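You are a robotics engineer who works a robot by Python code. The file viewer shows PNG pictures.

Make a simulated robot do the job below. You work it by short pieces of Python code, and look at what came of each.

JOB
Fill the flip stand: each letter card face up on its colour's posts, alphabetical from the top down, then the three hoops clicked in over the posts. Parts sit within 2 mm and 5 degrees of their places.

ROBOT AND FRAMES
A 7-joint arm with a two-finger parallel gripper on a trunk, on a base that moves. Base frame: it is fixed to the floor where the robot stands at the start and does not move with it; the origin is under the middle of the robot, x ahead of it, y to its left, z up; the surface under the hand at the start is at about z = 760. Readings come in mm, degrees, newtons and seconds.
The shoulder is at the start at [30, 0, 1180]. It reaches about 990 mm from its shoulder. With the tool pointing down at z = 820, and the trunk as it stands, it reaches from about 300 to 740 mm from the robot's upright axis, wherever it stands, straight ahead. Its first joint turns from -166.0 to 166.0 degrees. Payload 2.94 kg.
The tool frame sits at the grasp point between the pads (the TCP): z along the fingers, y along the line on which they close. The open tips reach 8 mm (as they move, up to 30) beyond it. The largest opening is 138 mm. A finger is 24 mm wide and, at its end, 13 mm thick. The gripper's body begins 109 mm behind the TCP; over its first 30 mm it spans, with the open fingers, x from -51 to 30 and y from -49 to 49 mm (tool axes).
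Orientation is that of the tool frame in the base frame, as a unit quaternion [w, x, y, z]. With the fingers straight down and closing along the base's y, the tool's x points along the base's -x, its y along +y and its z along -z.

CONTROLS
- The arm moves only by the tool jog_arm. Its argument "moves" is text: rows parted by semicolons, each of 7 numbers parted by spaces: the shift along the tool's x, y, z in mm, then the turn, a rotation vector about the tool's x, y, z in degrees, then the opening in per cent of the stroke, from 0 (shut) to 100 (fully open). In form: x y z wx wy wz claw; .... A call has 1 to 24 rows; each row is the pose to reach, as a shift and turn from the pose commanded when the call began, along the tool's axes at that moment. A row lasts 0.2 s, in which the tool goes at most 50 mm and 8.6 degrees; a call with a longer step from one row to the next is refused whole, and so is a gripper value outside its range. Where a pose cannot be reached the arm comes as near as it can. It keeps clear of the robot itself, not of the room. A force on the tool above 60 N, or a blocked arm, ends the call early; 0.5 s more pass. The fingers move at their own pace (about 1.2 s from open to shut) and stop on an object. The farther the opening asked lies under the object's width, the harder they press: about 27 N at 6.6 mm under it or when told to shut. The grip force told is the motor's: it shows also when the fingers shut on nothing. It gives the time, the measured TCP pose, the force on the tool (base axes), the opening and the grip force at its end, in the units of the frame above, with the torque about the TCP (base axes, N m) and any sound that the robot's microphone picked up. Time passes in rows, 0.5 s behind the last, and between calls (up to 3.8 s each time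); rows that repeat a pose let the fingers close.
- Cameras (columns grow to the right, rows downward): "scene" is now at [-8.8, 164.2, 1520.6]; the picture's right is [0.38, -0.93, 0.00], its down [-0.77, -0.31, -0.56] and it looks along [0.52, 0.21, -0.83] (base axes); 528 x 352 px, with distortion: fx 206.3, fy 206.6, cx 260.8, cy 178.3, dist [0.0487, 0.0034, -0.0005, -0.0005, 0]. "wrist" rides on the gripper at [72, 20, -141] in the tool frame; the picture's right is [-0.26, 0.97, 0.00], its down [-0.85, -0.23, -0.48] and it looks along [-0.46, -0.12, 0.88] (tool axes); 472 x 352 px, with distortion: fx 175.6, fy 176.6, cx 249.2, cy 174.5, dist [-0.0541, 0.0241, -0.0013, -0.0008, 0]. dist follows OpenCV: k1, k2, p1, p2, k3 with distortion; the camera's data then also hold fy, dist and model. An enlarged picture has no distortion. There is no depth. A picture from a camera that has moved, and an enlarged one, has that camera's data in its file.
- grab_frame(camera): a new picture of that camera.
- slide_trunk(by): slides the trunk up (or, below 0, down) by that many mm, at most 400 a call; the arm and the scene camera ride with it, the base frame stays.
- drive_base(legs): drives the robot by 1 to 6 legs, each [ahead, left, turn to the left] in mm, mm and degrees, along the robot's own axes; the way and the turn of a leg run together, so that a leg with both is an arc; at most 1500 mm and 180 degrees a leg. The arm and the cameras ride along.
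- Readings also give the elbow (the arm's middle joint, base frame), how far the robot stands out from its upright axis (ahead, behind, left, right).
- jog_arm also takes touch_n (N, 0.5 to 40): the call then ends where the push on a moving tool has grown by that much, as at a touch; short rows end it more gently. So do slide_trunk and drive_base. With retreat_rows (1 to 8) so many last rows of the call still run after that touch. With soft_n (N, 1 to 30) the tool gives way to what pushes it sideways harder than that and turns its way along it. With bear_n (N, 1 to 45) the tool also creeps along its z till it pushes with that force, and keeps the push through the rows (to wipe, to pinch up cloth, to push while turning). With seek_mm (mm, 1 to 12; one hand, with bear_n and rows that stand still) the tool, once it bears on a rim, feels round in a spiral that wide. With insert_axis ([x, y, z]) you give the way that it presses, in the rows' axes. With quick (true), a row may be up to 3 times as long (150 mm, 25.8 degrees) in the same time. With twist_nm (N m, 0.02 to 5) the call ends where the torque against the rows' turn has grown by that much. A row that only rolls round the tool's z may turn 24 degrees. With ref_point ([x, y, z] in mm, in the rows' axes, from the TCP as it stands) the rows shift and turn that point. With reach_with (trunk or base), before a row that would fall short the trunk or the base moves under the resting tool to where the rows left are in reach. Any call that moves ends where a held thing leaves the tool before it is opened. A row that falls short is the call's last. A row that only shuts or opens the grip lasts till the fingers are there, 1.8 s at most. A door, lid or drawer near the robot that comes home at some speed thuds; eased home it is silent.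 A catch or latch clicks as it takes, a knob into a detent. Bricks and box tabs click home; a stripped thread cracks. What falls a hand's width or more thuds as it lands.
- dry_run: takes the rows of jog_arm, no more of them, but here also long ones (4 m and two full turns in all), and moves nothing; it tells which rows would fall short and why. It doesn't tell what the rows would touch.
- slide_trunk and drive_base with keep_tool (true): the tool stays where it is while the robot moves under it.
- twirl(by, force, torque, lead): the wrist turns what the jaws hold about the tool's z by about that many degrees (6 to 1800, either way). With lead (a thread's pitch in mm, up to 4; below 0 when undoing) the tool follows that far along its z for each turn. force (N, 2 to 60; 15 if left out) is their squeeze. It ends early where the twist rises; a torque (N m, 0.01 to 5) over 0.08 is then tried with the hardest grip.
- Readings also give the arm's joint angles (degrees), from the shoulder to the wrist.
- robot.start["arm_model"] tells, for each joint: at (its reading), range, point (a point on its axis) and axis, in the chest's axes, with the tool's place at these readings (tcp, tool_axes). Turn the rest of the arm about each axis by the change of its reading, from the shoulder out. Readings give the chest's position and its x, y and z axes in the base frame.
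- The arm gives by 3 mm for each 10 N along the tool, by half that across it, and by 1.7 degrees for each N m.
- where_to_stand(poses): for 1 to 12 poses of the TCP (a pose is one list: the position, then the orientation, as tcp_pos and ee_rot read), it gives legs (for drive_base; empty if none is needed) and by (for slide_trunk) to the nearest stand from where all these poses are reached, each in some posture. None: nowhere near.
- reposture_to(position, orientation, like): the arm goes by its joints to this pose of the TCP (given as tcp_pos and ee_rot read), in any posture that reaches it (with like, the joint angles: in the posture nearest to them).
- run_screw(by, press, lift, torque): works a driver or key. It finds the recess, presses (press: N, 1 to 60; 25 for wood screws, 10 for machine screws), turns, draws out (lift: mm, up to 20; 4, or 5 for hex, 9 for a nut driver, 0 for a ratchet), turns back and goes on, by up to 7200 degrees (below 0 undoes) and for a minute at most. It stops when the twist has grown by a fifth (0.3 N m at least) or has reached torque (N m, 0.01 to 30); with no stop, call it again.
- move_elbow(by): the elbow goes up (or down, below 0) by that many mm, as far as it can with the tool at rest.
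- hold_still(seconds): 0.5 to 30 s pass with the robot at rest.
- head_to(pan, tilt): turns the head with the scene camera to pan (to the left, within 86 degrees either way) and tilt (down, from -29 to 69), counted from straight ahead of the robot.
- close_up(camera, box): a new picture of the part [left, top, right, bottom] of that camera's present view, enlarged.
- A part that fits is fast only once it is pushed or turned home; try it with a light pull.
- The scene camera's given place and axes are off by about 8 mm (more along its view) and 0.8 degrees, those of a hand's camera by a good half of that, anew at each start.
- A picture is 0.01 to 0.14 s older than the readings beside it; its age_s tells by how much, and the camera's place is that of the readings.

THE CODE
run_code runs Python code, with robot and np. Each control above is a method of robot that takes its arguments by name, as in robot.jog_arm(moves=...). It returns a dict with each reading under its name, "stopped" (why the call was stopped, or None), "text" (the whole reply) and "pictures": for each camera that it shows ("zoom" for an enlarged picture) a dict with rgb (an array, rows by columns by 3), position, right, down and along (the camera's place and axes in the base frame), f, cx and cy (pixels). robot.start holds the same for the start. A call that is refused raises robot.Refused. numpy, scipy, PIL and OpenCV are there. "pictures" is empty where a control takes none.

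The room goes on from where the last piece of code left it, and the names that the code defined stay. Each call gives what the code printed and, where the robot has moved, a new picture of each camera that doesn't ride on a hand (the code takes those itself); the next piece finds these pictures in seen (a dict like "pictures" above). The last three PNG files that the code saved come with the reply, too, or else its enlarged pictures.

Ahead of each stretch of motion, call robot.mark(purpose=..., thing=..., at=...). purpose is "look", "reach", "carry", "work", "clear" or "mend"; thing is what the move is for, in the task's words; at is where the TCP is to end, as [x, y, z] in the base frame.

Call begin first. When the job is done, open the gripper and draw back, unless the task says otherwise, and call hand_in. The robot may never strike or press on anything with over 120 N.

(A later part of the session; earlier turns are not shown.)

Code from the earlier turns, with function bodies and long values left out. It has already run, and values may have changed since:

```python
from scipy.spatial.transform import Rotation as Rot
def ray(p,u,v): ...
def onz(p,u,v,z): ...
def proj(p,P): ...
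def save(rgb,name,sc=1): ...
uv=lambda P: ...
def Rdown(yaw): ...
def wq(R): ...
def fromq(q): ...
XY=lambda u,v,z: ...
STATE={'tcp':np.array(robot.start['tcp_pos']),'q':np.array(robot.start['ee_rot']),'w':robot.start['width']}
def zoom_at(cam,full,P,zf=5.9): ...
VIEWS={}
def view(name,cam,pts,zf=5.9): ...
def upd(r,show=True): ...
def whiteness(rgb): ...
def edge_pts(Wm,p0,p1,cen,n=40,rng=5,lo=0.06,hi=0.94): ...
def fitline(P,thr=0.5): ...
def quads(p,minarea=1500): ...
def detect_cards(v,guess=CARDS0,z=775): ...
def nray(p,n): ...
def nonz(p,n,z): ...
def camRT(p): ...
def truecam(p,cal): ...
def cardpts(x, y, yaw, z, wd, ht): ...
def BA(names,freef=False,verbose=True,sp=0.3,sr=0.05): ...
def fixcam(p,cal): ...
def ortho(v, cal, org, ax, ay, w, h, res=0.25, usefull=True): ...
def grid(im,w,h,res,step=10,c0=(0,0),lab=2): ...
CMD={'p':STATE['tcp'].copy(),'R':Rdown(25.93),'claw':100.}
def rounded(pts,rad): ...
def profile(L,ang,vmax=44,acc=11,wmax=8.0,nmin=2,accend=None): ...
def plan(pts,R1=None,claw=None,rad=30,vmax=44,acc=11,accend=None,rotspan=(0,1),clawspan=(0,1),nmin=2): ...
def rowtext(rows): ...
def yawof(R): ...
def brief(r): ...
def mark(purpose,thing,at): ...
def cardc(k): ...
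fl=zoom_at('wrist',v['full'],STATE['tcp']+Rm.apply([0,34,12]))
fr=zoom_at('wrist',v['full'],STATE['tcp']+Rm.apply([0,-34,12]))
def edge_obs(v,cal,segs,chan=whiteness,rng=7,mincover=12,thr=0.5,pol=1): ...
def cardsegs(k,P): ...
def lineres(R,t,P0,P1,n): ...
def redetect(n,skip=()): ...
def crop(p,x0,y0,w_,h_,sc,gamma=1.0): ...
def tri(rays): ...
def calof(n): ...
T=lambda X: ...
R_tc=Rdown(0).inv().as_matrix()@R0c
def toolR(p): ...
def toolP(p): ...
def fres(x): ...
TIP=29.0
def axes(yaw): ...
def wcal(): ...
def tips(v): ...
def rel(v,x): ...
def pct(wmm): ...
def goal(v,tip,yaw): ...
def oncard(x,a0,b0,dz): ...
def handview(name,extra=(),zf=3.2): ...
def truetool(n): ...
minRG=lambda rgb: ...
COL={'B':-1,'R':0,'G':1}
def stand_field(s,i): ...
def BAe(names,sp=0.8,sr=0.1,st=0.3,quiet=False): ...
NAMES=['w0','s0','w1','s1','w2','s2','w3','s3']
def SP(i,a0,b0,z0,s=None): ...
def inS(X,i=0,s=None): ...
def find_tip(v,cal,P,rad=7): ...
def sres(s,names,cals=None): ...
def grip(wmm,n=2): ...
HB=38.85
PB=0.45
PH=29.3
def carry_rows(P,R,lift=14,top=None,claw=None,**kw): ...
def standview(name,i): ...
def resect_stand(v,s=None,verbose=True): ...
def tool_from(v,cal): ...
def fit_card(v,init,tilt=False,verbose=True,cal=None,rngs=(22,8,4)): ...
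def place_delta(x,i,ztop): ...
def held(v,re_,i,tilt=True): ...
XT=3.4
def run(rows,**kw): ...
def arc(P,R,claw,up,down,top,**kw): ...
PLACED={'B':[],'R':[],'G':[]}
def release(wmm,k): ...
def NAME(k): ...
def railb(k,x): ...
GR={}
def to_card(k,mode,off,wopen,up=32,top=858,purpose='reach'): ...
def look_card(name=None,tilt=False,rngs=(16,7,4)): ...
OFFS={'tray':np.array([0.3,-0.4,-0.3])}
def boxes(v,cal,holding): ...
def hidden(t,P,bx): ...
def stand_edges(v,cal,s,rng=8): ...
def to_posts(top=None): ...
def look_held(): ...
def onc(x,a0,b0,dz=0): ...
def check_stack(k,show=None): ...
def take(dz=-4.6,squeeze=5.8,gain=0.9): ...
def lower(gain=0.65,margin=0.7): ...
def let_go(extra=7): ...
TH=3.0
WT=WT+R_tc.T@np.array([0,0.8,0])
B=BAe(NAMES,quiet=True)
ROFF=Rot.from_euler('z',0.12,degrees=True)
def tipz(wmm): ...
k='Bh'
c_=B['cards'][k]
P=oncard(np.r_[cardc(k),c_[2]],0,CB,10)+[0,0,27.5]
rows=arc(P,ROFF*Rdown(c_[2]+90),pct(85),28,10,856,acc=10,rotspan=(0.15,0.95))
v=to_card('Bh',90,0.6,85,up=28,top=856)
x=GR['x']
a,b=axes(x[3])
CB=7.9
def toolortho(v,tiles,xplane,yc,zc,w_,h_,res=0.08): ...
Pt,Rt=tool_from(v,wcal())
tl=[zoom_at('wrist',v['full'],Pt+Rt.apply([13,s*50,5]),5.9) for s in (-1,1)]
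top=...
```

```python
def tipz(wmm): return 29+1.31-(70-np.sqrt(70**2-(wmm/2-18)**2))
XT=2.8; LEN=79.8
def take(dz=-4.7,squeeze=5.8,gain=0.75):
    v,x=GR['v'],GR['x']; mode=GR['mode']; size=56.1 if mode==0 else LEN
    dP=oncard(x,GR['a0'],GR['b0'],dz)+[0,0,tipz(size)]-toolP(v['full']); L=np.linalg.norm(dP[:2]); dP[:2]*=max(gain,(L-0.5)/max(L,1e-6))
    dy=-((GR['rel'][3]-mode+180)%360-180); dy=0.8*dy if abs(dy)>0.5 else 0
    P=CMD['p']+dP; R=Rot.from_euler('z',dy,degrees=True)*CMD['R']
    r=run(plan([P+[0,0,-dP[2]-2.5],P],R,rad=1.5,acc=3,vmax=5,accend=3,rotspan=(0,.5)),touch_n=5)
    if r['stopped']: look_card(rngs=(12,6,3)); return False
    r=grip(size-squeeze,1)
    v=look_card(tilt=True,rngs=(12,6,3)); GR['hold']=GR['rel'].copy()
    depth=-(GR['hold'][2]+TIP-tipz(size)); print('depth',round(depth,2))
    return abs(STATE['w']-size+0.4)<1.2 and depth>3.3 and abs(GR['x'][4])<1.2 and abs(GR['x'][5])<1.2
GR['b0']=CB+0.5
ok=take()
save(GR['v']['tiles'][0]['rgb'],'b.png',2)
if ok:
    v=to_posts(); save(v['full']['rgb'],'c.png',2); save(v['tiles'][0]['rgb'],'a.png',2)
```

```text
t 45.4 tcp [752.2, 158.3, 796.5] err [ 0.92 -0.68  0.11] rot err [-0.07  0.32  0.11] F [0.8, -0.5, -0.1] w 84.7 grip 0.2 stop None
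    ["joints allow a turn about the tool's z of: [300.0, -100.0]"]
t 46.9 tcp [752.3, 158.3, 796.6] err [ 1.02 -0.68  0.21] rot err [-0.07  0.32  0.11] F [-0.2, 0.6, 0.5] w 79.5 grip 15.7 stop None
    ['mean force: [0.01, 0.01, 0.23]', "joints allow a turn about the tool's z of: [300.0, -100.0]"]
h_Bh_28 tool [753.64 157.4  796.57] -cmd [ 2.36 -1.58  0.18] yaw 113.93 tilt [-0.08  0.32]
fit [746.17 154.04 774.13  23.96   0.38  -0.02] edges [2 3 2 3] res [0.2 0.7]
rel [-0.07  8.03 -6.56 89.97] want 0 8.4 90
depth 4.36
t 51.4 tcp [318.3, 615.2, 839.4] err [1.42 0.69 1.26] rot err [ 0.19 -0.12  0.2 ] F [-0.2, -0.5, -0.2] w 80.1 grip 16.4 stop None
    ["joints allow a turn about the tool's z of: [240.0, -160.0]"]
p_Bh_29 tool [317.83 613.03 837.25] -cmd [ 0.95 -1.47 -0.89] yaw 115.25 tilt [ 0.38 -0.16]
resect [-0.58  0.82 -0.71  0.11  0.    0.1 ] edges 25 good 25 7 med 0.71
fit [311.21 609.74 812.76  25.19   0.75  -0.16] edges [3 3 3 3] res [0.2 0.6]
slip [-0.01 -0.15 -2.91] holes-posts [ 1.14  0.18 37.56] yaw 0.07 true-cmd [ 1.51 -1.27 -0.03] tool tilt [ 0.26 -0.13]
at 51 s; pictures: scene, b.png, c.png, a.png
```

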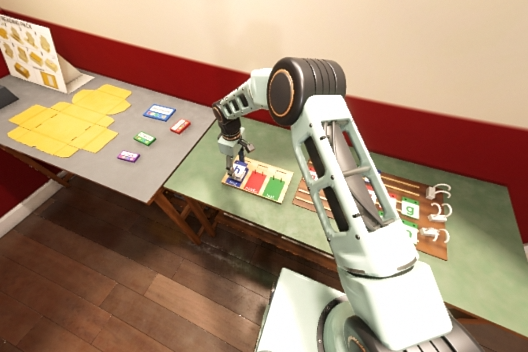

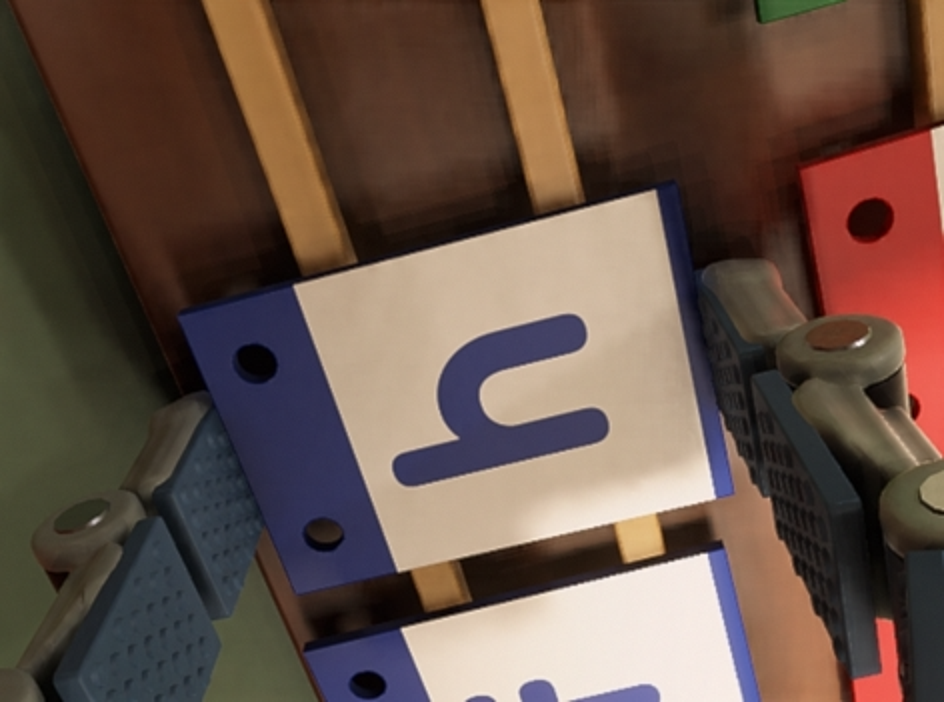

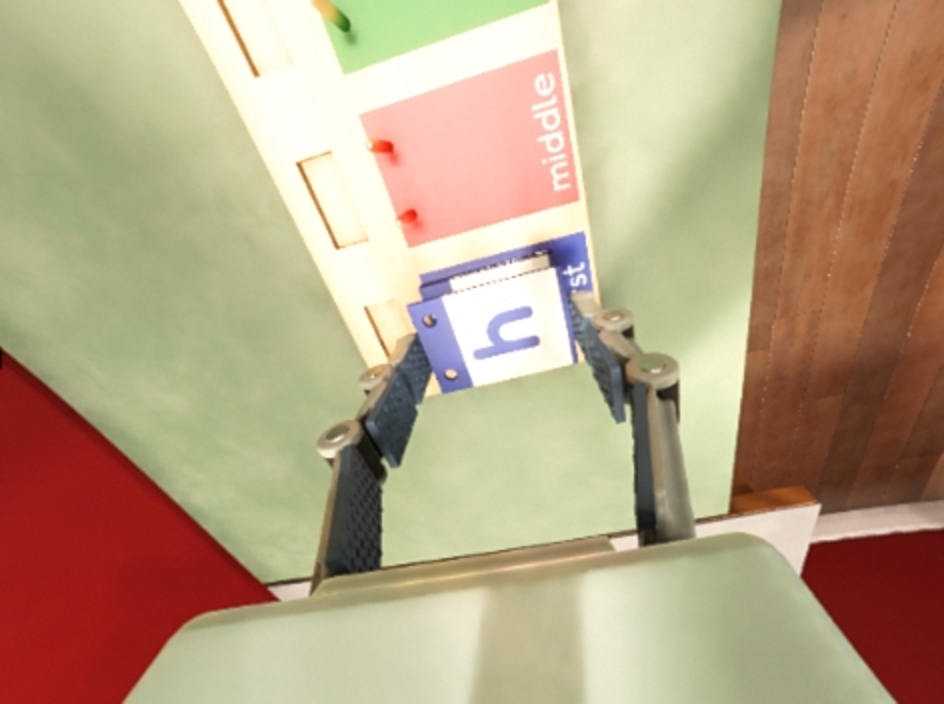

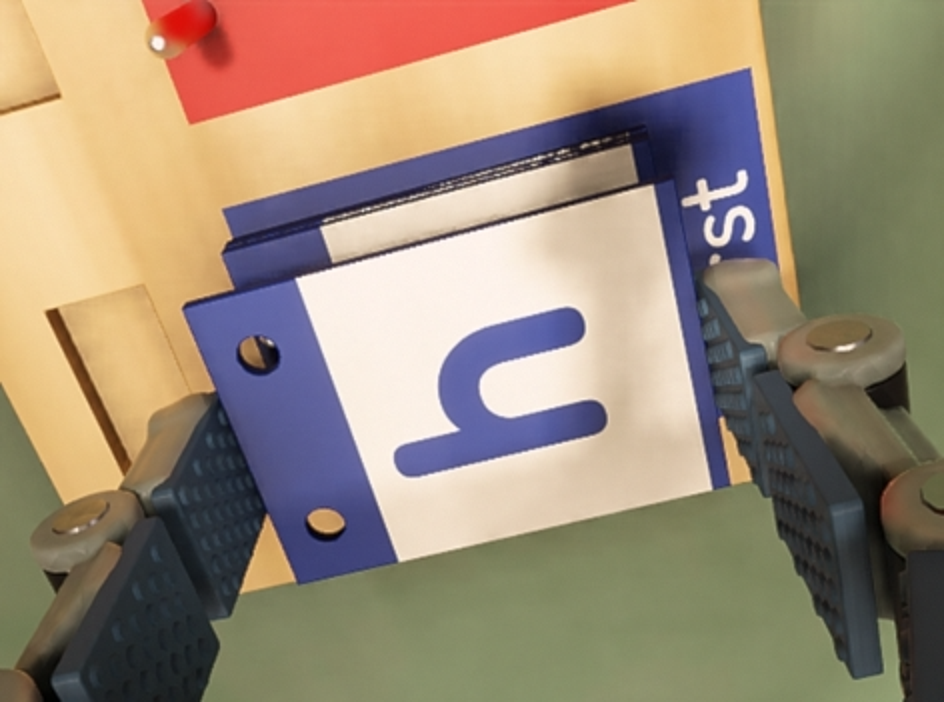

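```python
nm=[n for n in VIEWS if n.startswith('p_Bh')][-1]; NAMES.append(nm); B['dv'][nm]=v['d']
hn=[n for n in VIEWS if n.startswith('h_Bh')][0]; vh=VIEWS[hn]
B=BAe(NAMES,quiet=True)
GR['x'],GR['h']=held(v,GR['hold'],-1)
def tipcheck(v,i):
    for sa in (-16.95,16.95):
        for o,d in find_tip(v,v['cal'],SP(i,sa,PB,PH),rad=6):
            X=o+d*(SP(i,0,0,PH)[2]-o[2])/d[2]; print('  tip',i,(inS(X,i)-[sa,PB,PH]).round(2))
tipcheck(v,0)
a,b=axes(B['stand'][3]); x=GR['x']
im1=ortho(v,v['cal'],SP(-1,0,-10,x[2]-B['stand'][2]),a,b,70,50,0.11,usefull=False); im2=ortho(v,v['cal'],SP(0,0,-10,PH),a,b,70,50,0.11,usefull=False)
save(np.hstack([grid(im1,70,50,.11,2,(0,-10),4),grid(im2,70,50,.11,2,(0,-10),4)]),'a.png')
```

```text
cost 156.4 wrist [ 0.9  -6.39 -4.57  0.06 -0.04 -0.1 ] [0.27 0.28 0.29 0.03 0.04 0.06] 
scene [ 0.51  1.59 17.78 -0.15 -0.31  0.95] 
z,w,h [774.89  56.14  57.48] [0.46 0.05 0.06] 
stand [381.01 550.98 775.11  25.11  83.95  33.88  99.62] [0.38 0.38 0.45 0.06 0.08 0.03 0.1 ]
resect [-0.61  0.64 -0.73  0.09  0.    0.08] edges 25 good 25 7 med 0.57
fit [311.24 609.67 812.72  25.19   0.76  -0.12] edges [3 3 3 3] res [0.2 0.6]
slip [-0.03 -0.12 -2.91] holes-posts [ 1.14  0.14 37.61] yaw 0.08 true-cmd [ 1.55 -1.37 -0.07] tool tilt [ 0.28 -0.13]
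  tip 0 [-0.03 -0.07 -0.  ]
  tip 0 [-0.03 -0.11 -0.  ]
  tip 0 [-0.04 -0.08 -0.  ]
  tip 0 [-0.09 -0.01 -0.  ]
  tip 0 [-0.09 -0.06 -0.  ]
  tip 0 [-0.1 -0.1 -0. ]
  tip 0 [ 0.02 -0.08 -0.  ]
  tip 0 [ 0.01 -0.1  -0.  ]
  tip 0 [ 0.04 -0.05 -0.  ]
  tip 0 [-0.  -0.1 -0. ]
at 51 s; pictures: a.png
```

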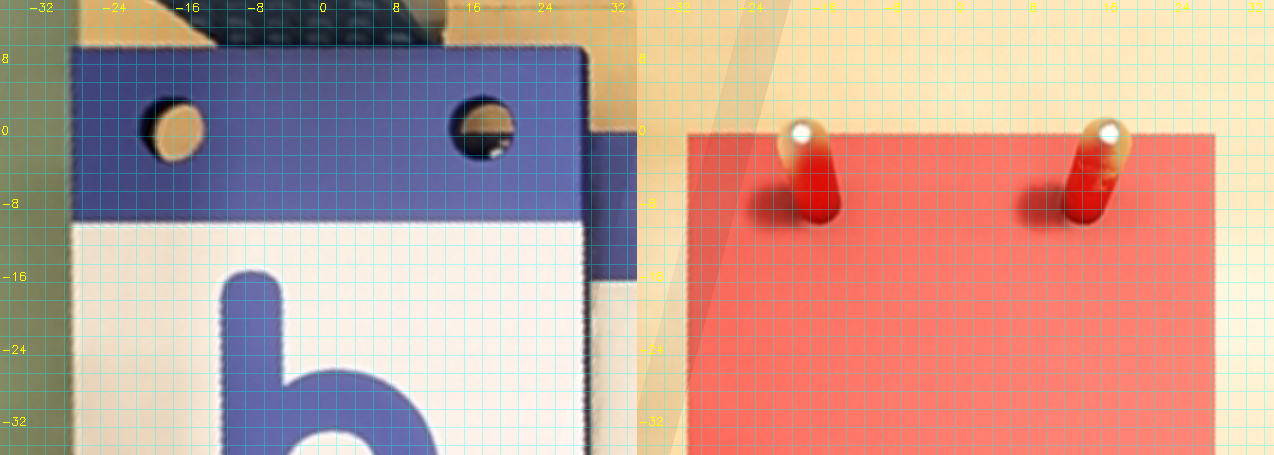

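```python
def held(v,re_,i,tilt=True):
    cal=resect_stand(v); Pt,Rt=tool_from(v,cal); yw=yawof(Rt)-re_[3]
    a,b=axes(yw); T=Pt+Rt.apply([0,0,TIP]); c0=T-a*re_[0]-b*re_[1]-[0,0,re_[2]]
    x=fit_card(v,np.r_[c0,yw],tilt=tilt,cal=cal,rngs=(5,3),verbose=False)
    if x is None or v['cardn']<4 or v['cardres']>0.8:
        x=fit_card(v,np.r_[c0,yw] if x is None else x,tilt=tilt,cal=cal,rngs=(12,6,3))
    h=inS(onc(x,0,HB,0),i)-[0,PB,0]
    print('slip',(x[:3]-c0).round(2),'tilt',x[4:].round(2),'res',round(v['cardres'],2),v['cardn'],'holes-posts',h.round(2),'yaw',round(x[3]-B['stand'][3],2),'true-cmd',(Pt-CMD['p']).round(2),'tool tilt',(Rt*Rdown(yawof(Rt)).inv()).as_rotvec(degrees=True)[:2].round(2))
    a,b=axes(x[3]); d=T-x[:3]
    if v['cardn']==4 and v['cardres']<0.8: GR['hold']=np.array([d@a,d@b,d[2],(yawof(Rt)-x[3]+180)%360-180])
    v['cal']=cal; v['err']=Pt-CMD['p']; return x,h
GR['x'],GR['h']=held(v,GR['hold'],-1)
if lower() and let_go():
    OFFS[('B',90)]=np.array([1.4,-1.2,-0.1]); OFFS['tray']=np.array([1.4,-1.1,0.2])
    v=to_card('Bf',90,0.9,85,up=26,top=856)
    x=GR['x']; a,b=axes(x[3]); save(grid(ortho(v,wcal(),x[:3],a,b,120,140,0.18),120,140,0.18,5),'b.png')
```

```text
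resect [-0.61  0.64 -0.73  0.09  0.    0.08] edges 25 good 25 7 med 0.57
slip [-0.03 -0.12 -2.91] tilt [ 0.76 -0.12] res 0.39 4 holes-posts [ 1.14  0.14 38.13] yaw 0.08 true-cmd [ 1.55 -1.37 -0.07] tool tilt [ 0.28 -0.13]
t 53.0 tcp [318.3, 614.8, 815.1] err [ 1.81 -0.34  0.67] rot err [ 0.51 -0.05  0.36] F [-1.7, 2.3, 0.2] w 80.1 grip 17.1 stop None
    ["joints allow a turn about the tool's z of: [240.0, -160.0]"]
p_Bh_30 tool [318.16 614.48 814.69] -cmd [ 1.67 -0.66  0.26] yaw 115.33 tilt [ 0.56 -0.17]
resect [ 0.24 -0.6  -1.08  0.02  0.05 -0.  ] edges 22 good 22 7 med 0.55
slip [ 0.   -0.03 -0.05] tilt [0.96 0.01] res 0.21 4 holes-posts [ 0.6  -0.15 15.46] yaw 0.24 true-cmd [ 1.5  -1.82  0.88] tool tilt [ 0.53 -0.13]
on posts: True drop 3.5
t 53.7 tcp [317.9, 614.7, 813.8] err [ 1.41 -0.44 -0.93] rot err [-0.06 -0.1  -0.05] F [0.2, 0.2, -0.3] w 85.8 grip 0.0 stop None
    ["joints allow a turn about the tool's z of: [240.0, -160.0]"]
q_Bh_31 tool [318.46 612.77 813.11] -cmd [ 1.97 -2.37 -1.62] yaw 115.04 tilt [-0.11 -0.19]
STACK Bh 4 holes-posts [ 0.38  0.15 -0.51] yaw 0.51 tilt [ 0.2  -0.15] res 0.2 4
t 57.8 tcp [729.3, 220.4, 809.1] err [ 2.64 -1.06 -1.48] rot err [ 0.22  0.13 -0.18] F [0.8, 0.8, -0.2] w 85.8 grip 0.1 stop None
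    ["joints allow a turn about the tool's z of: [300.0, -100.0]"]
h_Bf_32 tool [729.72 219.35 809.4 ] -cmd [ 3.06 -2.11 -1.18] yaw 115.6 tilt [ 0.01 -0.05]
fit [720.63 217.6  773.89  25.72   0.    -0.  ] edges [2 3 3 3] res [0.4 0.9]
rel [ 2.38  8.98  6.51 89.88] want 0 8.8 90
at 58 s; pictures: scene, c.png, b.png
```

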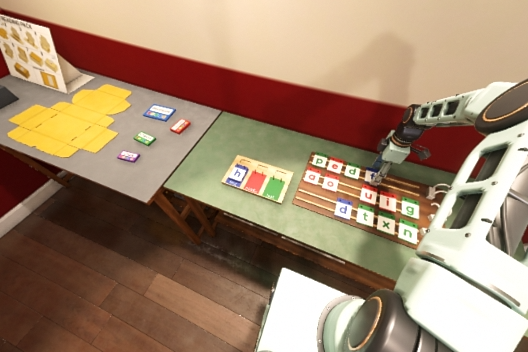

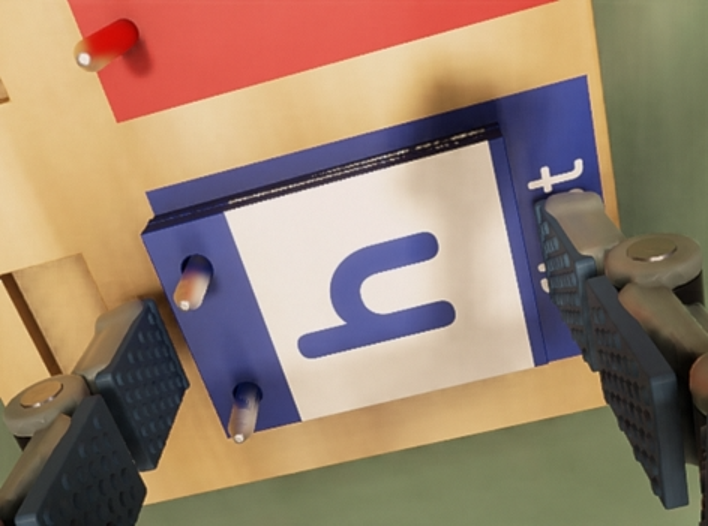

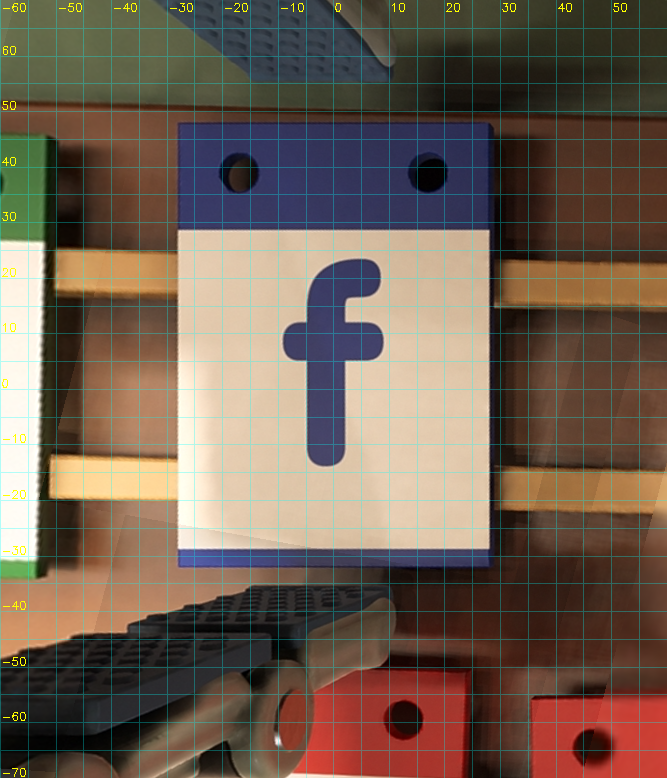

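```python
def pick_and_carry():
    ok=take(dz=-6.1)
    if not ok: save(GR['v']['tiles'][0]['rgb'],'a.png',2); print('CHECK GRASP'); return False
    v=to_posts(); save(v['tiles'][0]['rgb'],'a.png',1.5); return True
OFFS[('B',90)]=np.array([1.8,-1.6,-0.1])
pick_and_carry()
```

```text
t 59.1 tcp [727.4, 222.7, 795.9] err [ 1.66 -0.39  0.13] rot err [ 0.1  -0.06 -0.18] F [-0.1, -0.2, 0.8] w 85.8 grip 0.1 stop None
    ["joints allow a turn about the tool's z of: [300.0, -100.0]"]
t 60.2 tcp [727.4, 222.8, 796.1] err [ 1.66 -0.29  0.33] rot err [ 0.1  -0.06 -0.18] F [0.4, 0.5, 0.1] w 79.5 grip 15.6 stop None
    ['mean force: [-0.24, -0.04, 0.11]', "joints allow a turn about the tool's z of: [300.0, -100.0]"]
h_Bf_33 tool [728.57 221.14 796.39] -cmd [ 2.83 -1.96  0.63] yaw 115.61 tilt [ 0.09 -0.08]
fit [721.71 216.88 774.96  25.62   0.65  -0.06] edges [2 3 2 3] res [0.2 0.7]
rel [-0.89  8.08 -7.56 89.99] want 0 8.8 90
depth 5.36
t 64.5 tcp [317.2, 616.3, 837.7] err [ 1.45 -0.23  0.75] rot err [ 0.41  0.01 -0.06] F [0.0, 0.7, -0.5] w 79.5 grip 16.0 stop None
    ["joints allow a turn about the tool's z of: [240.0, -160.0]"]
p_Bf_34 tool [316.48 614.88 836.62] -cmd [ 0.73 -1.65 -0.33] yaw 115.03 tilt [ 0.25 -0.02]
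resect [-0.97  0.14 -0.46  0.05  0.01 -0.  ] edges 25 good 25 7 med 0.48
slip [ 0.06 -0.12  0.14] tilt [0.63 0.02] res 0.28 4 holes-posts [ 0.18 -0.08 41.02] yaw -0.1 true-cmd [ 1.71 -1.72  0.06] tool tilt [ 0.2  -0.03]
at 64 s; pictures: scene, a.png
```

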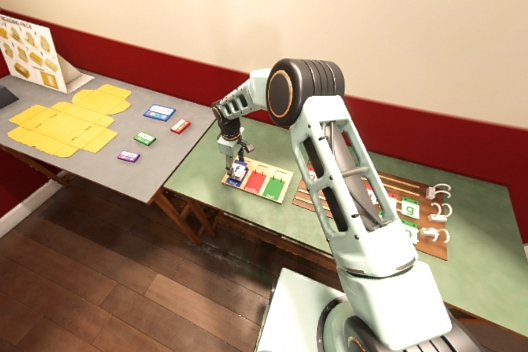

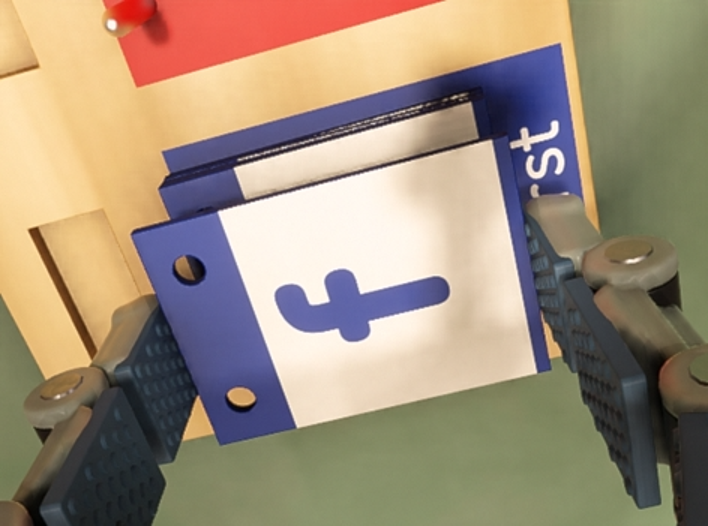

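```python
def rise(): return max(14,B['stand'][2]+PH+XT+tipz(STATE['w'])+3-CMD['p'][2])
def nxt(k,off=0.,wopen=86,mode=90):
    v=to_card(k,mode,off,wopen,up=rise(),top=856)
    x=GR['x']; a,b=axes(x[3]); save(grid(ortho(v,wcal(),x[:3],a,b,120,140,0.25),120,140,0.25,10),'b.png')
    return v['cardn']==4 and v['cardres']<1.0 and abs(GR['rel'][0]-GR['a0'])<5 and abs(GR['rel'][1]-GR['b0'])<5
OFFS['tray']=np.array([2.0,-1.5,-0.3])
if lower() and let_go() and nxt('Bd'): pick_and_carry()
```

```text
t 66.0 tcp [317.2, 617.9, 816.9] err [ 1.45  1.25 -0.5 ] rot err [ 0.41  0.01 -0.06] F [-0.1, 0.0, 0.3] w 79.5 grip 16.5 stop None
    ["joints allow a turn about the tool's z of: [240.0, -160.0]"]
p_Bf_35 tool [318.82 615.76 816.72] -cmd [ 3.07 -0.89 -0.68] yaw 115.11 tilt [ 0.34 -0.04]
resect [ 1.05  0.12 -0.58 -0.04  0.02  0.08] edges 21 good 21 7 med 0.54
slip [ 0.01 -0.02 -0.06] tilt [0.79 0.08] res 0.24 4 holes-posts [-0.4   0.48 21.42] yaw -0.1 true-cmd [ 1.99 -1.15 -0.04] tool tilt [0.37 0.03]
on posts: True drop 6.4
t 66.8 tcp [317.7, 617.7, 816.8] err [ 1.95  1.05 -0.9 ] rot err [-0.09 -0.35 -0.06] F [0.5, 0.7, 0.3] w 86.0 grip 0.1 stop None
    ["joints allow a turn about the tool's z of: [240.0, -160.0]"]
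q_Bf_36 tool [318.03 615.52 815.99] -cmd [ 2.28 -1.14 -1.71] yaw 115.09 tilt [-0.01 -0.44]
STACK Bf 5 holes-posts [-0.12  0.31 -0.58] yaw -0.07 tilt [ 0.31 -0.31] res 0.22 4
t 70.5 tcp [510.4, 212.7, 811.6] err [-0.09 -1.46  0.71] rot err [-0.1   0.06  0.1 ] F [-0.4, -0.7, -0.7] w 86.0 grip 0.0 stop None
    ["joints allow a turn about the tool's z of: [320.0, -140.0]"]
h_Bd_37 tool [512.26 212.09 810.62] -cmd [ 1.77 -2.07 -0.26] yaw 116.74 tilt [ 0.1  -0.01]
fit [505.65 210.14 774.08  26.67   0.    -0.  ] edges [2 3 3 3] res [0.3 0.9]
rel [ 1.19  6.81  7.54 90.08] want 0 7.9 90
t 72.0 tcp [512.2, 214.5, 795.3] err [ 1.37 -0.86  0.26] rot err [-0.   -0.   -0.16] F [-0.1, 0.7, 0.9] w 86.0 grip 0.1 stop None
    ["joints allow a turn about the tool's z of: [320.0, -140.0]"]
t 73.0 tcp [512.2, 214.4, 795.3] err [ 1.37 -0.96  0.26] rot err [-0.   -0.   -0.16] F [0.0, -0.1, 0.2] w 79.7 grip 15.4 stop None
    ['mean force: [0.0, -0.17, -0.08]', "joints allow a turn about the tool's z of: [320.0, -140.0]"]
h_Bd_38 tool [511.6  213.86 794.96] -cmd [ 0.77 -1.5  -0.08] yaw 116.7 tilt [-0.04  0.04]
fit [504.75 209.48 774.37  26.64  -0.19  -0.07] edges [2 3 2 3] res [0.2 0.8]
rel [-0.83  8.05 -8.41 90.06] want 0 7.9 90
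depth 6.21
t 76.7 tcp [317.4, 616.6, 836.1] err [ 1.65  0.14 -0.  ] rot err [ 0.    0.   -0.23] F [0.2, 0.4, 0.1] w 79.7 grip 15.0 stop None
    ["joints allow a turn about the tool's z of: [240.0, -160.0]"]
p_Bd_39 tool [318.56 616.52 836.04] -cmd [ 2.81  0.05 -0.07] yaw 115.07 tilt [0.03 0.01]
resect [ 0.49 -0.33 -0.12  0.09 -0.03  0.07] edges 25 good 25 7 med 0.55
slip [ 0.04 -0.1   0.09] tilt [-0.09 -0.12] res 0.25 4 holes-posts [-0.38  1.06 40.19] yaw -0.19 true-cmd [ 2.51 -0.57 -0.24] tool tilt [-0.06 -0.  ]
at 77 s; pictures: scene, c.png, b.png, a.png
```

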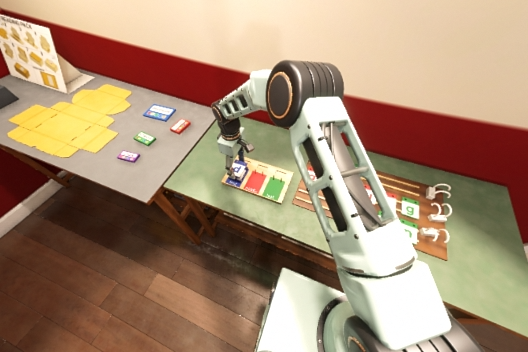

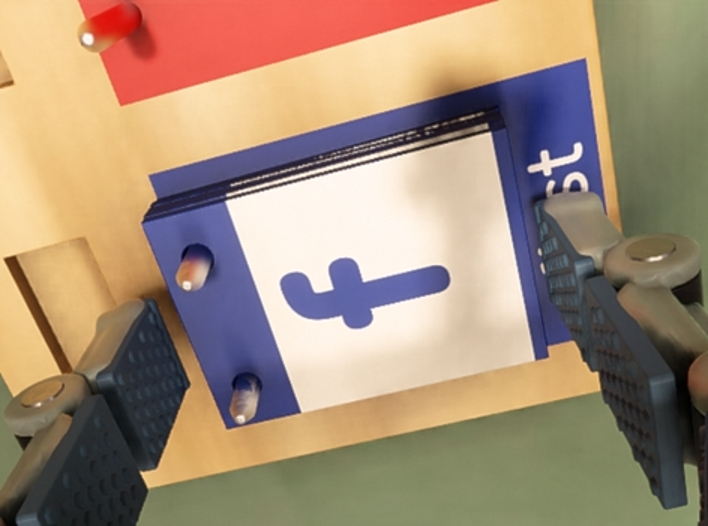

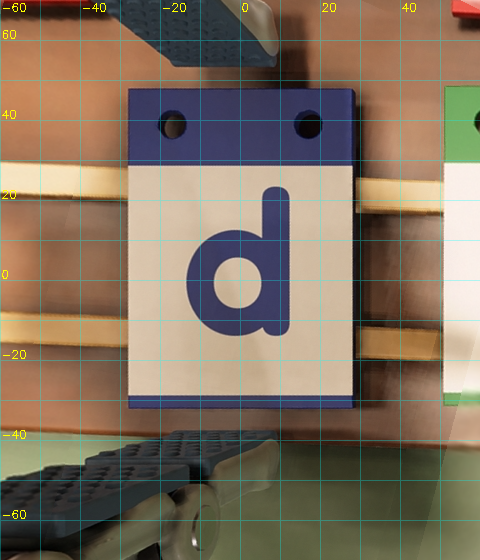

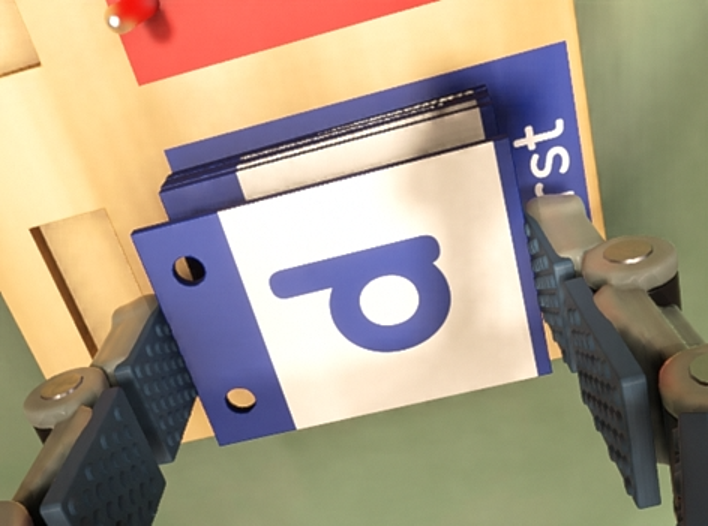

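```python
TH=2.94
OFFS[('R',90)]=np.array([2.0,-1.2,-0.1]); OFFS['tray']=np.array([1.6,-1.4,-0.2])
if lower() and let_go(6) and nxt('Ru',0.8,85.5): pick_and_carry()
```

```text
t 78.0 tcp [315.8, 615.1, 823.1] err [ 0.57 -0.84  2.73] rot err [-0.1   0.06 -0.13] F [-0.5, 0.5, 0.0] w 79.7 grip 15.8 stop None
    ["joints allow a turn about the tool's z of: [240.0, -160.0]"]
p_Bd_40 tool [317.92 614.36 820.03] -cmd [ 2.69 -1.58 -0.34] yaw 114.95 tilt [ 0.03 -0.08]
resect [ 0.36  0.39 -0.47  0.01  0.05 -0.08] edges 22 good 22 7 med 0.58
slip [-0.02  0.01 -0.1 ] tilt [ 0.16 -0.21] res 0.21 4 holes-posts [ 0.58 -0.33 25.  ] yaw -0.16 true-cmd [ 2.17 -1.58  0.23] tool tilt [ 0.02 -0.08]
on posts: True drop 7.4
t 78.8 tcp [315.8, 615.0, 823.1] err [ 0.57 -0.94  2.43] rot err [-0.1   0.06 -0.13] F [0.5, -0.4, 0.4] w 84.8 grip 0.1 stop None
    ["joints allow a turn about the tool's z of: [240.0, -160.0]"]
q_Bd_41 tool [317.93 614.38 819.94] -cmd [ 2.69 -1.56 -0.73] yaw 114.95 tilt [ 0.04 -0.08]
STACK Bd 6 holes-posts [ 0.01  0.35 -0.32] yaw -0.04 tilt [ 0.28 -0.16] res 0.25 4
t 82.7 tcp [636.8, 184.4, 812.0] err [0.86 0.16 1.12] rot err [-0.22 -0.13  0.12] F [0.4, -0.2, -0.3] w 84.8 grip 0.0 stop None
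    ["joints allow a turn about the tool's z of: [310.0, -120.0]"]
h_Ru_42 tool [639.27 182.85 811.96] -cmd [ 3.32 -1.39  1.08] yaw 113.69 tilt [-0.16 -0.22]
fit [631.47 180.81 774.73  23.58   0.    -0.  ] edges [2 3 3 3] res [0.3 0.7]
rel [ 1.37  8.03  8.23 90.12] want 0 8.7 90
t 84.1 tcp [637.4, 185.9, 794.3] err [ 1.32  0.58 -0.05] rot err [-0.13 -0.19  0.28] F [-0.3, -0.6, 0.5] w 84.8 grip 0.0 stop None
    ["joints allow a turn about the tool's z of: [310.0, -120.0]"]
t 85.2 tcp [637.4, 186.0, 794.5] err [1.32 0.68 0.15] rot err [-0.22 -0.13  0.28] F [0.0, -0.3, -0.6] w 79.4 grip 16.5 stop None
    ['mean force: [0.2, 0.06, 0.14]', "joints allow a turn about the tool's z of: [310.0, -120.0]"]
h_Ru_43 tool [638.23 185.76 795.16] -cmd [2.15 0.44 0.82] yaw 113.7 tilt [-0.15 -0.24]
fit [631.05 182.23 774.58  23.71   0.36   0.13] edges [2 3 2 2] res [0.3 0.7]
rel [-0.23  8.08 -8.42 89.98] want 0 8.7 90
depth 6.21
t 88.9 tcp [352.7, 540.3, 835.6] err [ 1.25  0.78 -0.43] rot err [ 0.25 -0.03 -0.05] F [0.0, 0.1, 0.9] w 79.4 grip 15.6 stop None
    ["joints allow a turn about the tool's z of: [260.0, -170.0]"]
p_Ru_44 tool [352.61 538.19 835.29] -cmd [ 1.16 -1.33 -0.75] yaw 115.13 tilt [ 0.26 -0.25]
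resect [-0.18  0.24 -0.35  0.07  0.01  0.04] edges 20 good 20 7 med 0.35
slip [ 0.07 -0.17  0.22] tilt [0.37 0.59] res 0.31 4 holes-posts [ 0.08 -0.55 40.37] yaw 0.0 true-cmd [ 1.34 -1.43 -0.43] tool tilt [ 0.19 -0.24]
at 89 s; pictures: scene, c.png, b.png, a.png
```

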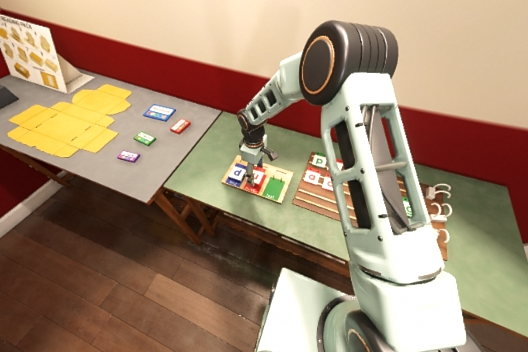

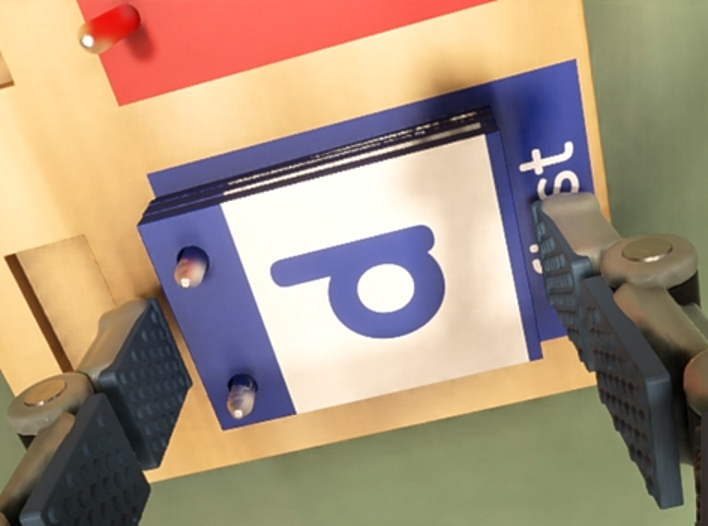

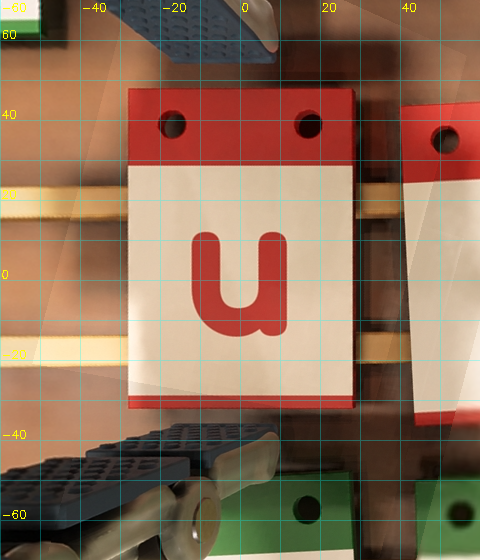

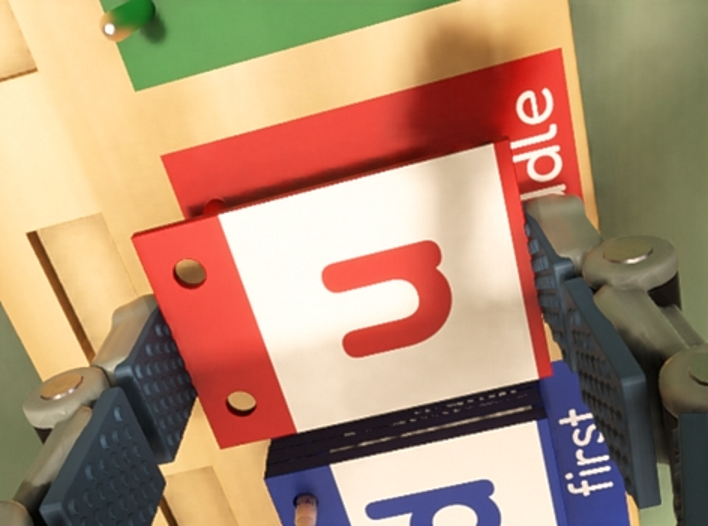

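```python
def gaps(k):
    c_=B['cards'][k]; a,b=axes(c_[2]); done=sum(PLACED.values(),[])+[GR['k']]; far=near=99
    for j,d_ in B['cards'].items():
        if j==k or j in done: continue
        aj,bj=axes(d_[2])
        for e_ in (CB+LEN/2,CB-LEN/2):
            for s in np.linspace(-28,28,15):
                Q=cardc(j)+aj*s+bj*e_-cardc(k); qa,qb=Q@a,Q@b-CB
                if abs(qa)<15:
                    if qb>0: far=min(far,qb-LEN/2)
                    else: near=min(near,-qb-LEN/2)
    return round(far,1),round(near,1)
print({k:gaps(k) for k in ['Ro','Ri','Re','Ra','Gx','Gt','Gp','Gn','Gg','Gd']})
OFFS[('R',90)]=np.array([1.6,-1.3,-0.2]); OFFS['tray']=np.array([1.8,-1.2,0.])
if lower() and let_go(6) and nxt('Ro',-0.9,85.5): pick_and_carry()
```

```text
{'Ro': (np.float64(16.2), 99), 'Ri': (99, np.float64(14.2)), 'Re': (99, np.float64(16.1)), 'Ra': (np.float64(18.2), 99), 'Gx': (np.float64(14.2), 99), 'Gt': (99, 99), 'Gp': (99, np.float64(18.2)), 'Gn': (np.float64(20.4), 99), 'Gg': (99, np.float64(20.6)), 'Gd': (99, 99)}
t 90.8 tcp [354.3, 540.9, 805.2] err [ 2.54  1.18 -0.71] rot err [ 0.19 -0.12 -0.05] F [-0.3, -0.3, 0.1] w 79.4 grip 15.6 stop None
    ["joints allow a turn about the tool's z of: [260.0, -170.0]"]
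p_Ru_45 tool [353.83 538.67 806.46] -cmd [ 2.07 -1.05  0.55] yaw 115.19 tilt [ 0.22 -0.13]
resect [ 0.13 -0.45  0.51 -0.05 -0.04  0.07] edges 19 good 19 7 med 0.31
slip [ 0.02 -0.04 -0.04] tilt [0.39 0.45] res 0.28 4 holes-posts [-0.    0.57 10.62] yaw -0.01 true-cmd [ 2.06 -1.08 -0.04] tool tilt [ 0.27 -0.12]
on posts: True drop 7.7
t 91.7 tcp [352.1, 540.6, 807.1] err [0.34 0.88 0.89] rot err [0.06 0.1  0.1 ] F [-0.1, 0.1, -1.6] w 84.8 grip 0.0 stop None
    ["joints allow a turn about the tool's z of: [260.0, -170.0]"]
q_Ru_46 tool [353.09 538.73 807.33] -cmd [ 1.34 -0.99  1.13] yaw 115.18 tilt [0.17 0.1 ]
STACK Ru 1 holes-posts [ 0.48 -0.18 -0.26] yaw -0.83 tilt [0.05 0.1 ] res 0.28 4
t 94.7 tcp [572.6, 317.0, 811.8] err [ 1.42 -1.4   1.12] rot err [ 0.    0.   -0.33] F [0.0, -0.1, -0.4] w 84.8 grip 0.1 stop None
    ["joints allow a turn about the tool's z of: [300.0, -140.0]"]
h_Ro_47 tool [573.67 316.8  811.11] -cmd [ 2.48 -1.6   0.42] yaw 116.28 tilt [ 0.09 -0.06]
fit [567.21 314.35 773.63  26.59   0.    -0.  ] edges [2 3 3 3] res [0.3 0.6]
rel [ 0.67  6.92  8.47 89.69] want 0 7.0 90
t 96.1 tcp [571.8, 320.3, 795.7] err [0.76 1.39 1.8 ] rot err [ 0.04 -0.16 -0.33] F [0.2, 0.0, 0.5] w 84.8 grip 0.0 stop None
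    ["joints allow a turn about the tool's z of: [300.0, -140.0]"]
t 97.2 tcp [571.9, 320.2, 796.0] err [0.86 1.29 2.1 ] rot err [ 0.2  -0.12  0.18] F [-0.2, -0.3, 0.2] w 79.6 grip 15.4 stop None
    ['mean force: [0.14, 0.07, 0.12]', "joints allow a turn about the tool's z of: [300.0, -140.0]"]
h_Ro_48 tool [574.09 317.4  794.62] -cmd [ 3.06 -1.52  0.71] yaw 116.85 tilt [ 0.03 -0.08]
fit [567.03 313.61 774.19  27.02  -0.25  -0.05] edges [2 3 2 3] res [0.3 0.7]
rel [-0.16  8.05 -8.57 89.83] want 0 7.0 90
depth 6.37
t 100.3 tcp [353.3, 540.6, 837.2] err [1.44 1.06 1.22] rot err [0.41 0.01 0.1 ] F [0.7, -0.2, -0.6] w 79.6 grip 15.8 stop None
    ["joints allow a turn about the tool's z of: [260.0, -170.0]"]
p_Ro_49 tool [354.84 538.58 837.03] -cmd [ 2.98 -0.96  1.05] yaw 115.26 tilt [ 0.36 -0.13]
resect [ 0.6   0.78 -0.52  0.01 -0.01  0.09] edges 16 good 16 6 med 0.28
slip [ 0.06 -0.16  0.18] tilt [-0.14  0.32] res 0.3 4 holes-posts [-0.34  1.05 42.39] yaw 0.22 true-cmd [ 2.34 -0.66  1.86] tool tilt [ 0.34 -0.09]
at 100 s; pictures: scene, c.png, b.png, a.png
```

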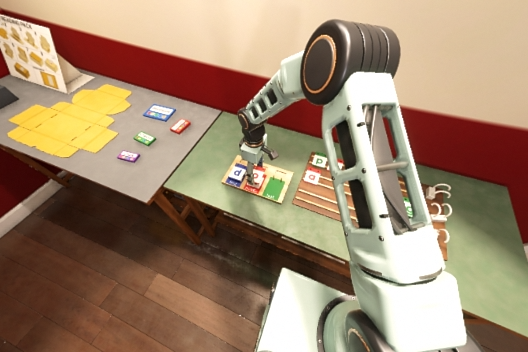

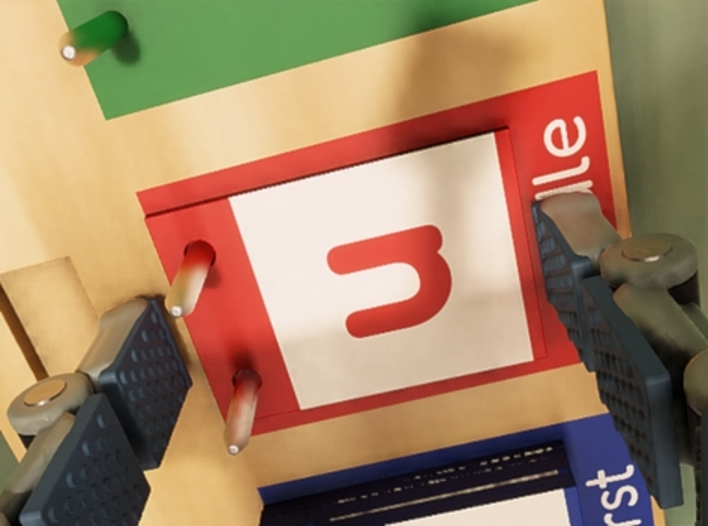

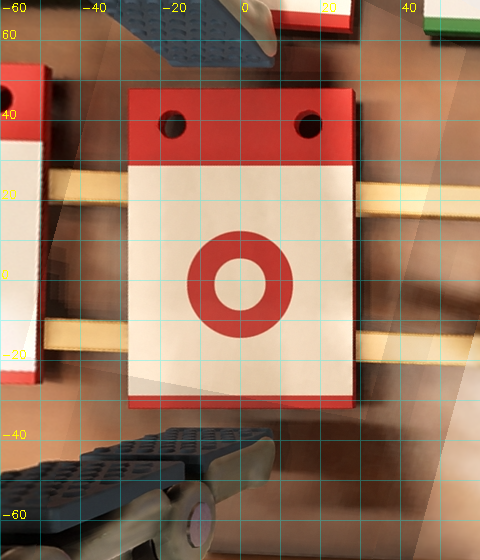

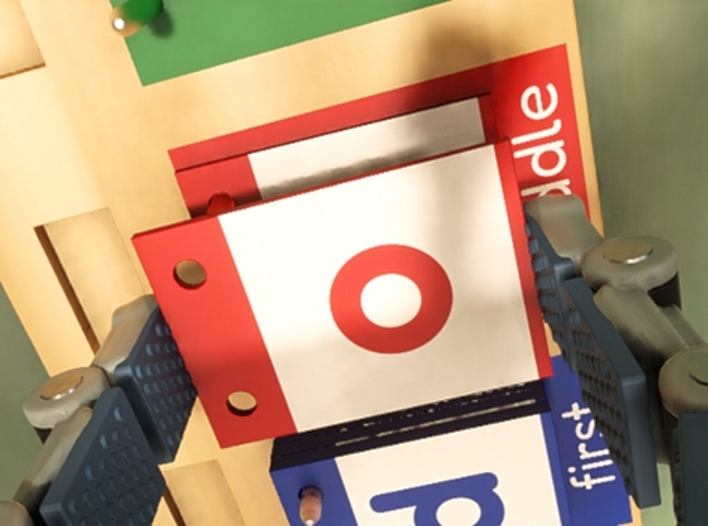

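```python
OFFS[('R',0)]=np.array([1.2,-0.8,0.])
if lower() and let_go(6) and nxt('Ri',-0.4,62,mode=0): pick_and_carry()
```

```text
t 102.2 tcp [351.8, 540.9, 807.9] err [0.46 1.85 1.38] rot err [ 0.25 -0.03 -0.16] F [-0.6, -0.6, -0.3] w 79.6 grip 15.7 stop None
    ["joints allow a turn about the tool's z of: [260.0, -170.0]"]
p_Ro_50 tool [353.03 538.65 806.53] -cmd [ 1.69 -0.4   0.01] yaw 114.76 tilt [0.18 0.02]
resect [-0.03 -0.58 -0.98 -0.1  -0.05  0.02] edges 19 good 19 7 med 0.25
slip [ 0.01  0.01 -0.06] tilt [-0.05  0.05] res 0.23 4 holes-posts [ 0.39 -0.19 11.8 ] yaw -0.27 true-cmd [ 1.99 -1.1   0.73] tool tilt [0.28 0.  ]
on posts: True drop 5.9
t 102.8 tcp [351.8, 540.9, 807.9] err [0.46 1.85 1.08] rot err [ 0.25 -0.03 -0.16] F [0.2, -0.5, 0.1] w 84.8 grip 0.0 stop None
    ["joints allow a turn about the tool's z of: [260.0, -170.0]"]
q_Ro_51 tool [353.05 538.68 806.64] -cmd [ 1.71 -0.38 -0.18] yaw 114.76 tilt [0.19 0.01]
STACK Ro 2 holes-posts [ 0.24 -0.04 -0.29] yaw -2.0 tilt [ 0.36 -0.04] res 0.27 4
t 106.8 tcp [660.5, 117.9, 814.6] err [ 1.83 -0.62  0.61] rot err [0.17 0.28 0.18] F [1.0, 1.3, 0.3] w 62.6 grip 0.0 stop None
    ["joints allow a turn about the tool's z of: [230.0, -200.0]"]
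h_Ri_52 tool [660.56 115.76 815.08] -cmd [ 1.9  -2.75  1.1 ] yaw 26.64 tilt [-0.03  0.09]
fit [655.82 113.56 774.92  26.47   0.    -0.  ] edges [2 3 2 3] res [0.4 0.7]
rel [ 0.14  5.19 11.17  0.17] want -0.4 6.5 0
t 108.2 tcp [661.8, 119.5, 797.5] err [2.46 0.19 0.2 ] rot err [0.2  0.16 0.18] F [-0.1, 0.9, 0.0] w 62.6 grip 0.0 stop None
    ["joints allow a turn about the tool's z of: [230.0, -200.0]"]
t 109.3 tcp [661.6, 119.6, 797.5] err [2.26 0.29 0.2 ] rot err [ 0.09  0.14 -0.29] F [0.2, 0.5, -1.1] w 55.8 grip 15.2 stop None
    ['mean force: [-0.27, -0.19, 0.31]', "joints allow a turn about the tool's z of: [230.0, -200.0]"]
h_Ri_53 tool [659.99 117.97 797.15] -cmd [ 0.65 -1.33 -0.16] yaw 26.2 tilt [0.   0.12]
fit [654.75 115.48 774.32  26.25   0.06   0.02] edges [2 3 2 3] res [0.3 1.9]
rel [ 0.05  5.74 -6.17 -0.05] want -0.4 6.5 0
depth 6.76
t 113.3 tcp [350.8, 537.2, 838.4] err [ 0.54 -0.68  0.22] rot err [ 0.16 -0.2  -0.  ] F [0.6, -0.1, -0.1] w 55.8 grip 15.8 stop None
    ["joints allow a turn about the tool's z of: [170.0, -260.0]"]
p_Ri_54 tool [351.62 537.62 837.53] -cmd [ 1.36 -0.26 -0.66] yaw 25.08 tilt [ 0.11 -0.23]
resect [-0.93 -0.1  -1.06 -0.01 -0.03  0.07] edges 29 good 29 9 med 0.35
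slip [-0.13 -0.04  0.07] tilt [ 0.39 -0.36] res 0.79 4 holes-posts [ 0.53 -0.43 40.82] yaw -0.23 true-cmd [ 0.98 -1.35  0.25] tool tilt [ 0.13 -0.25]
at 113 s; pictures: scene, c.png, b.png, a.png
```

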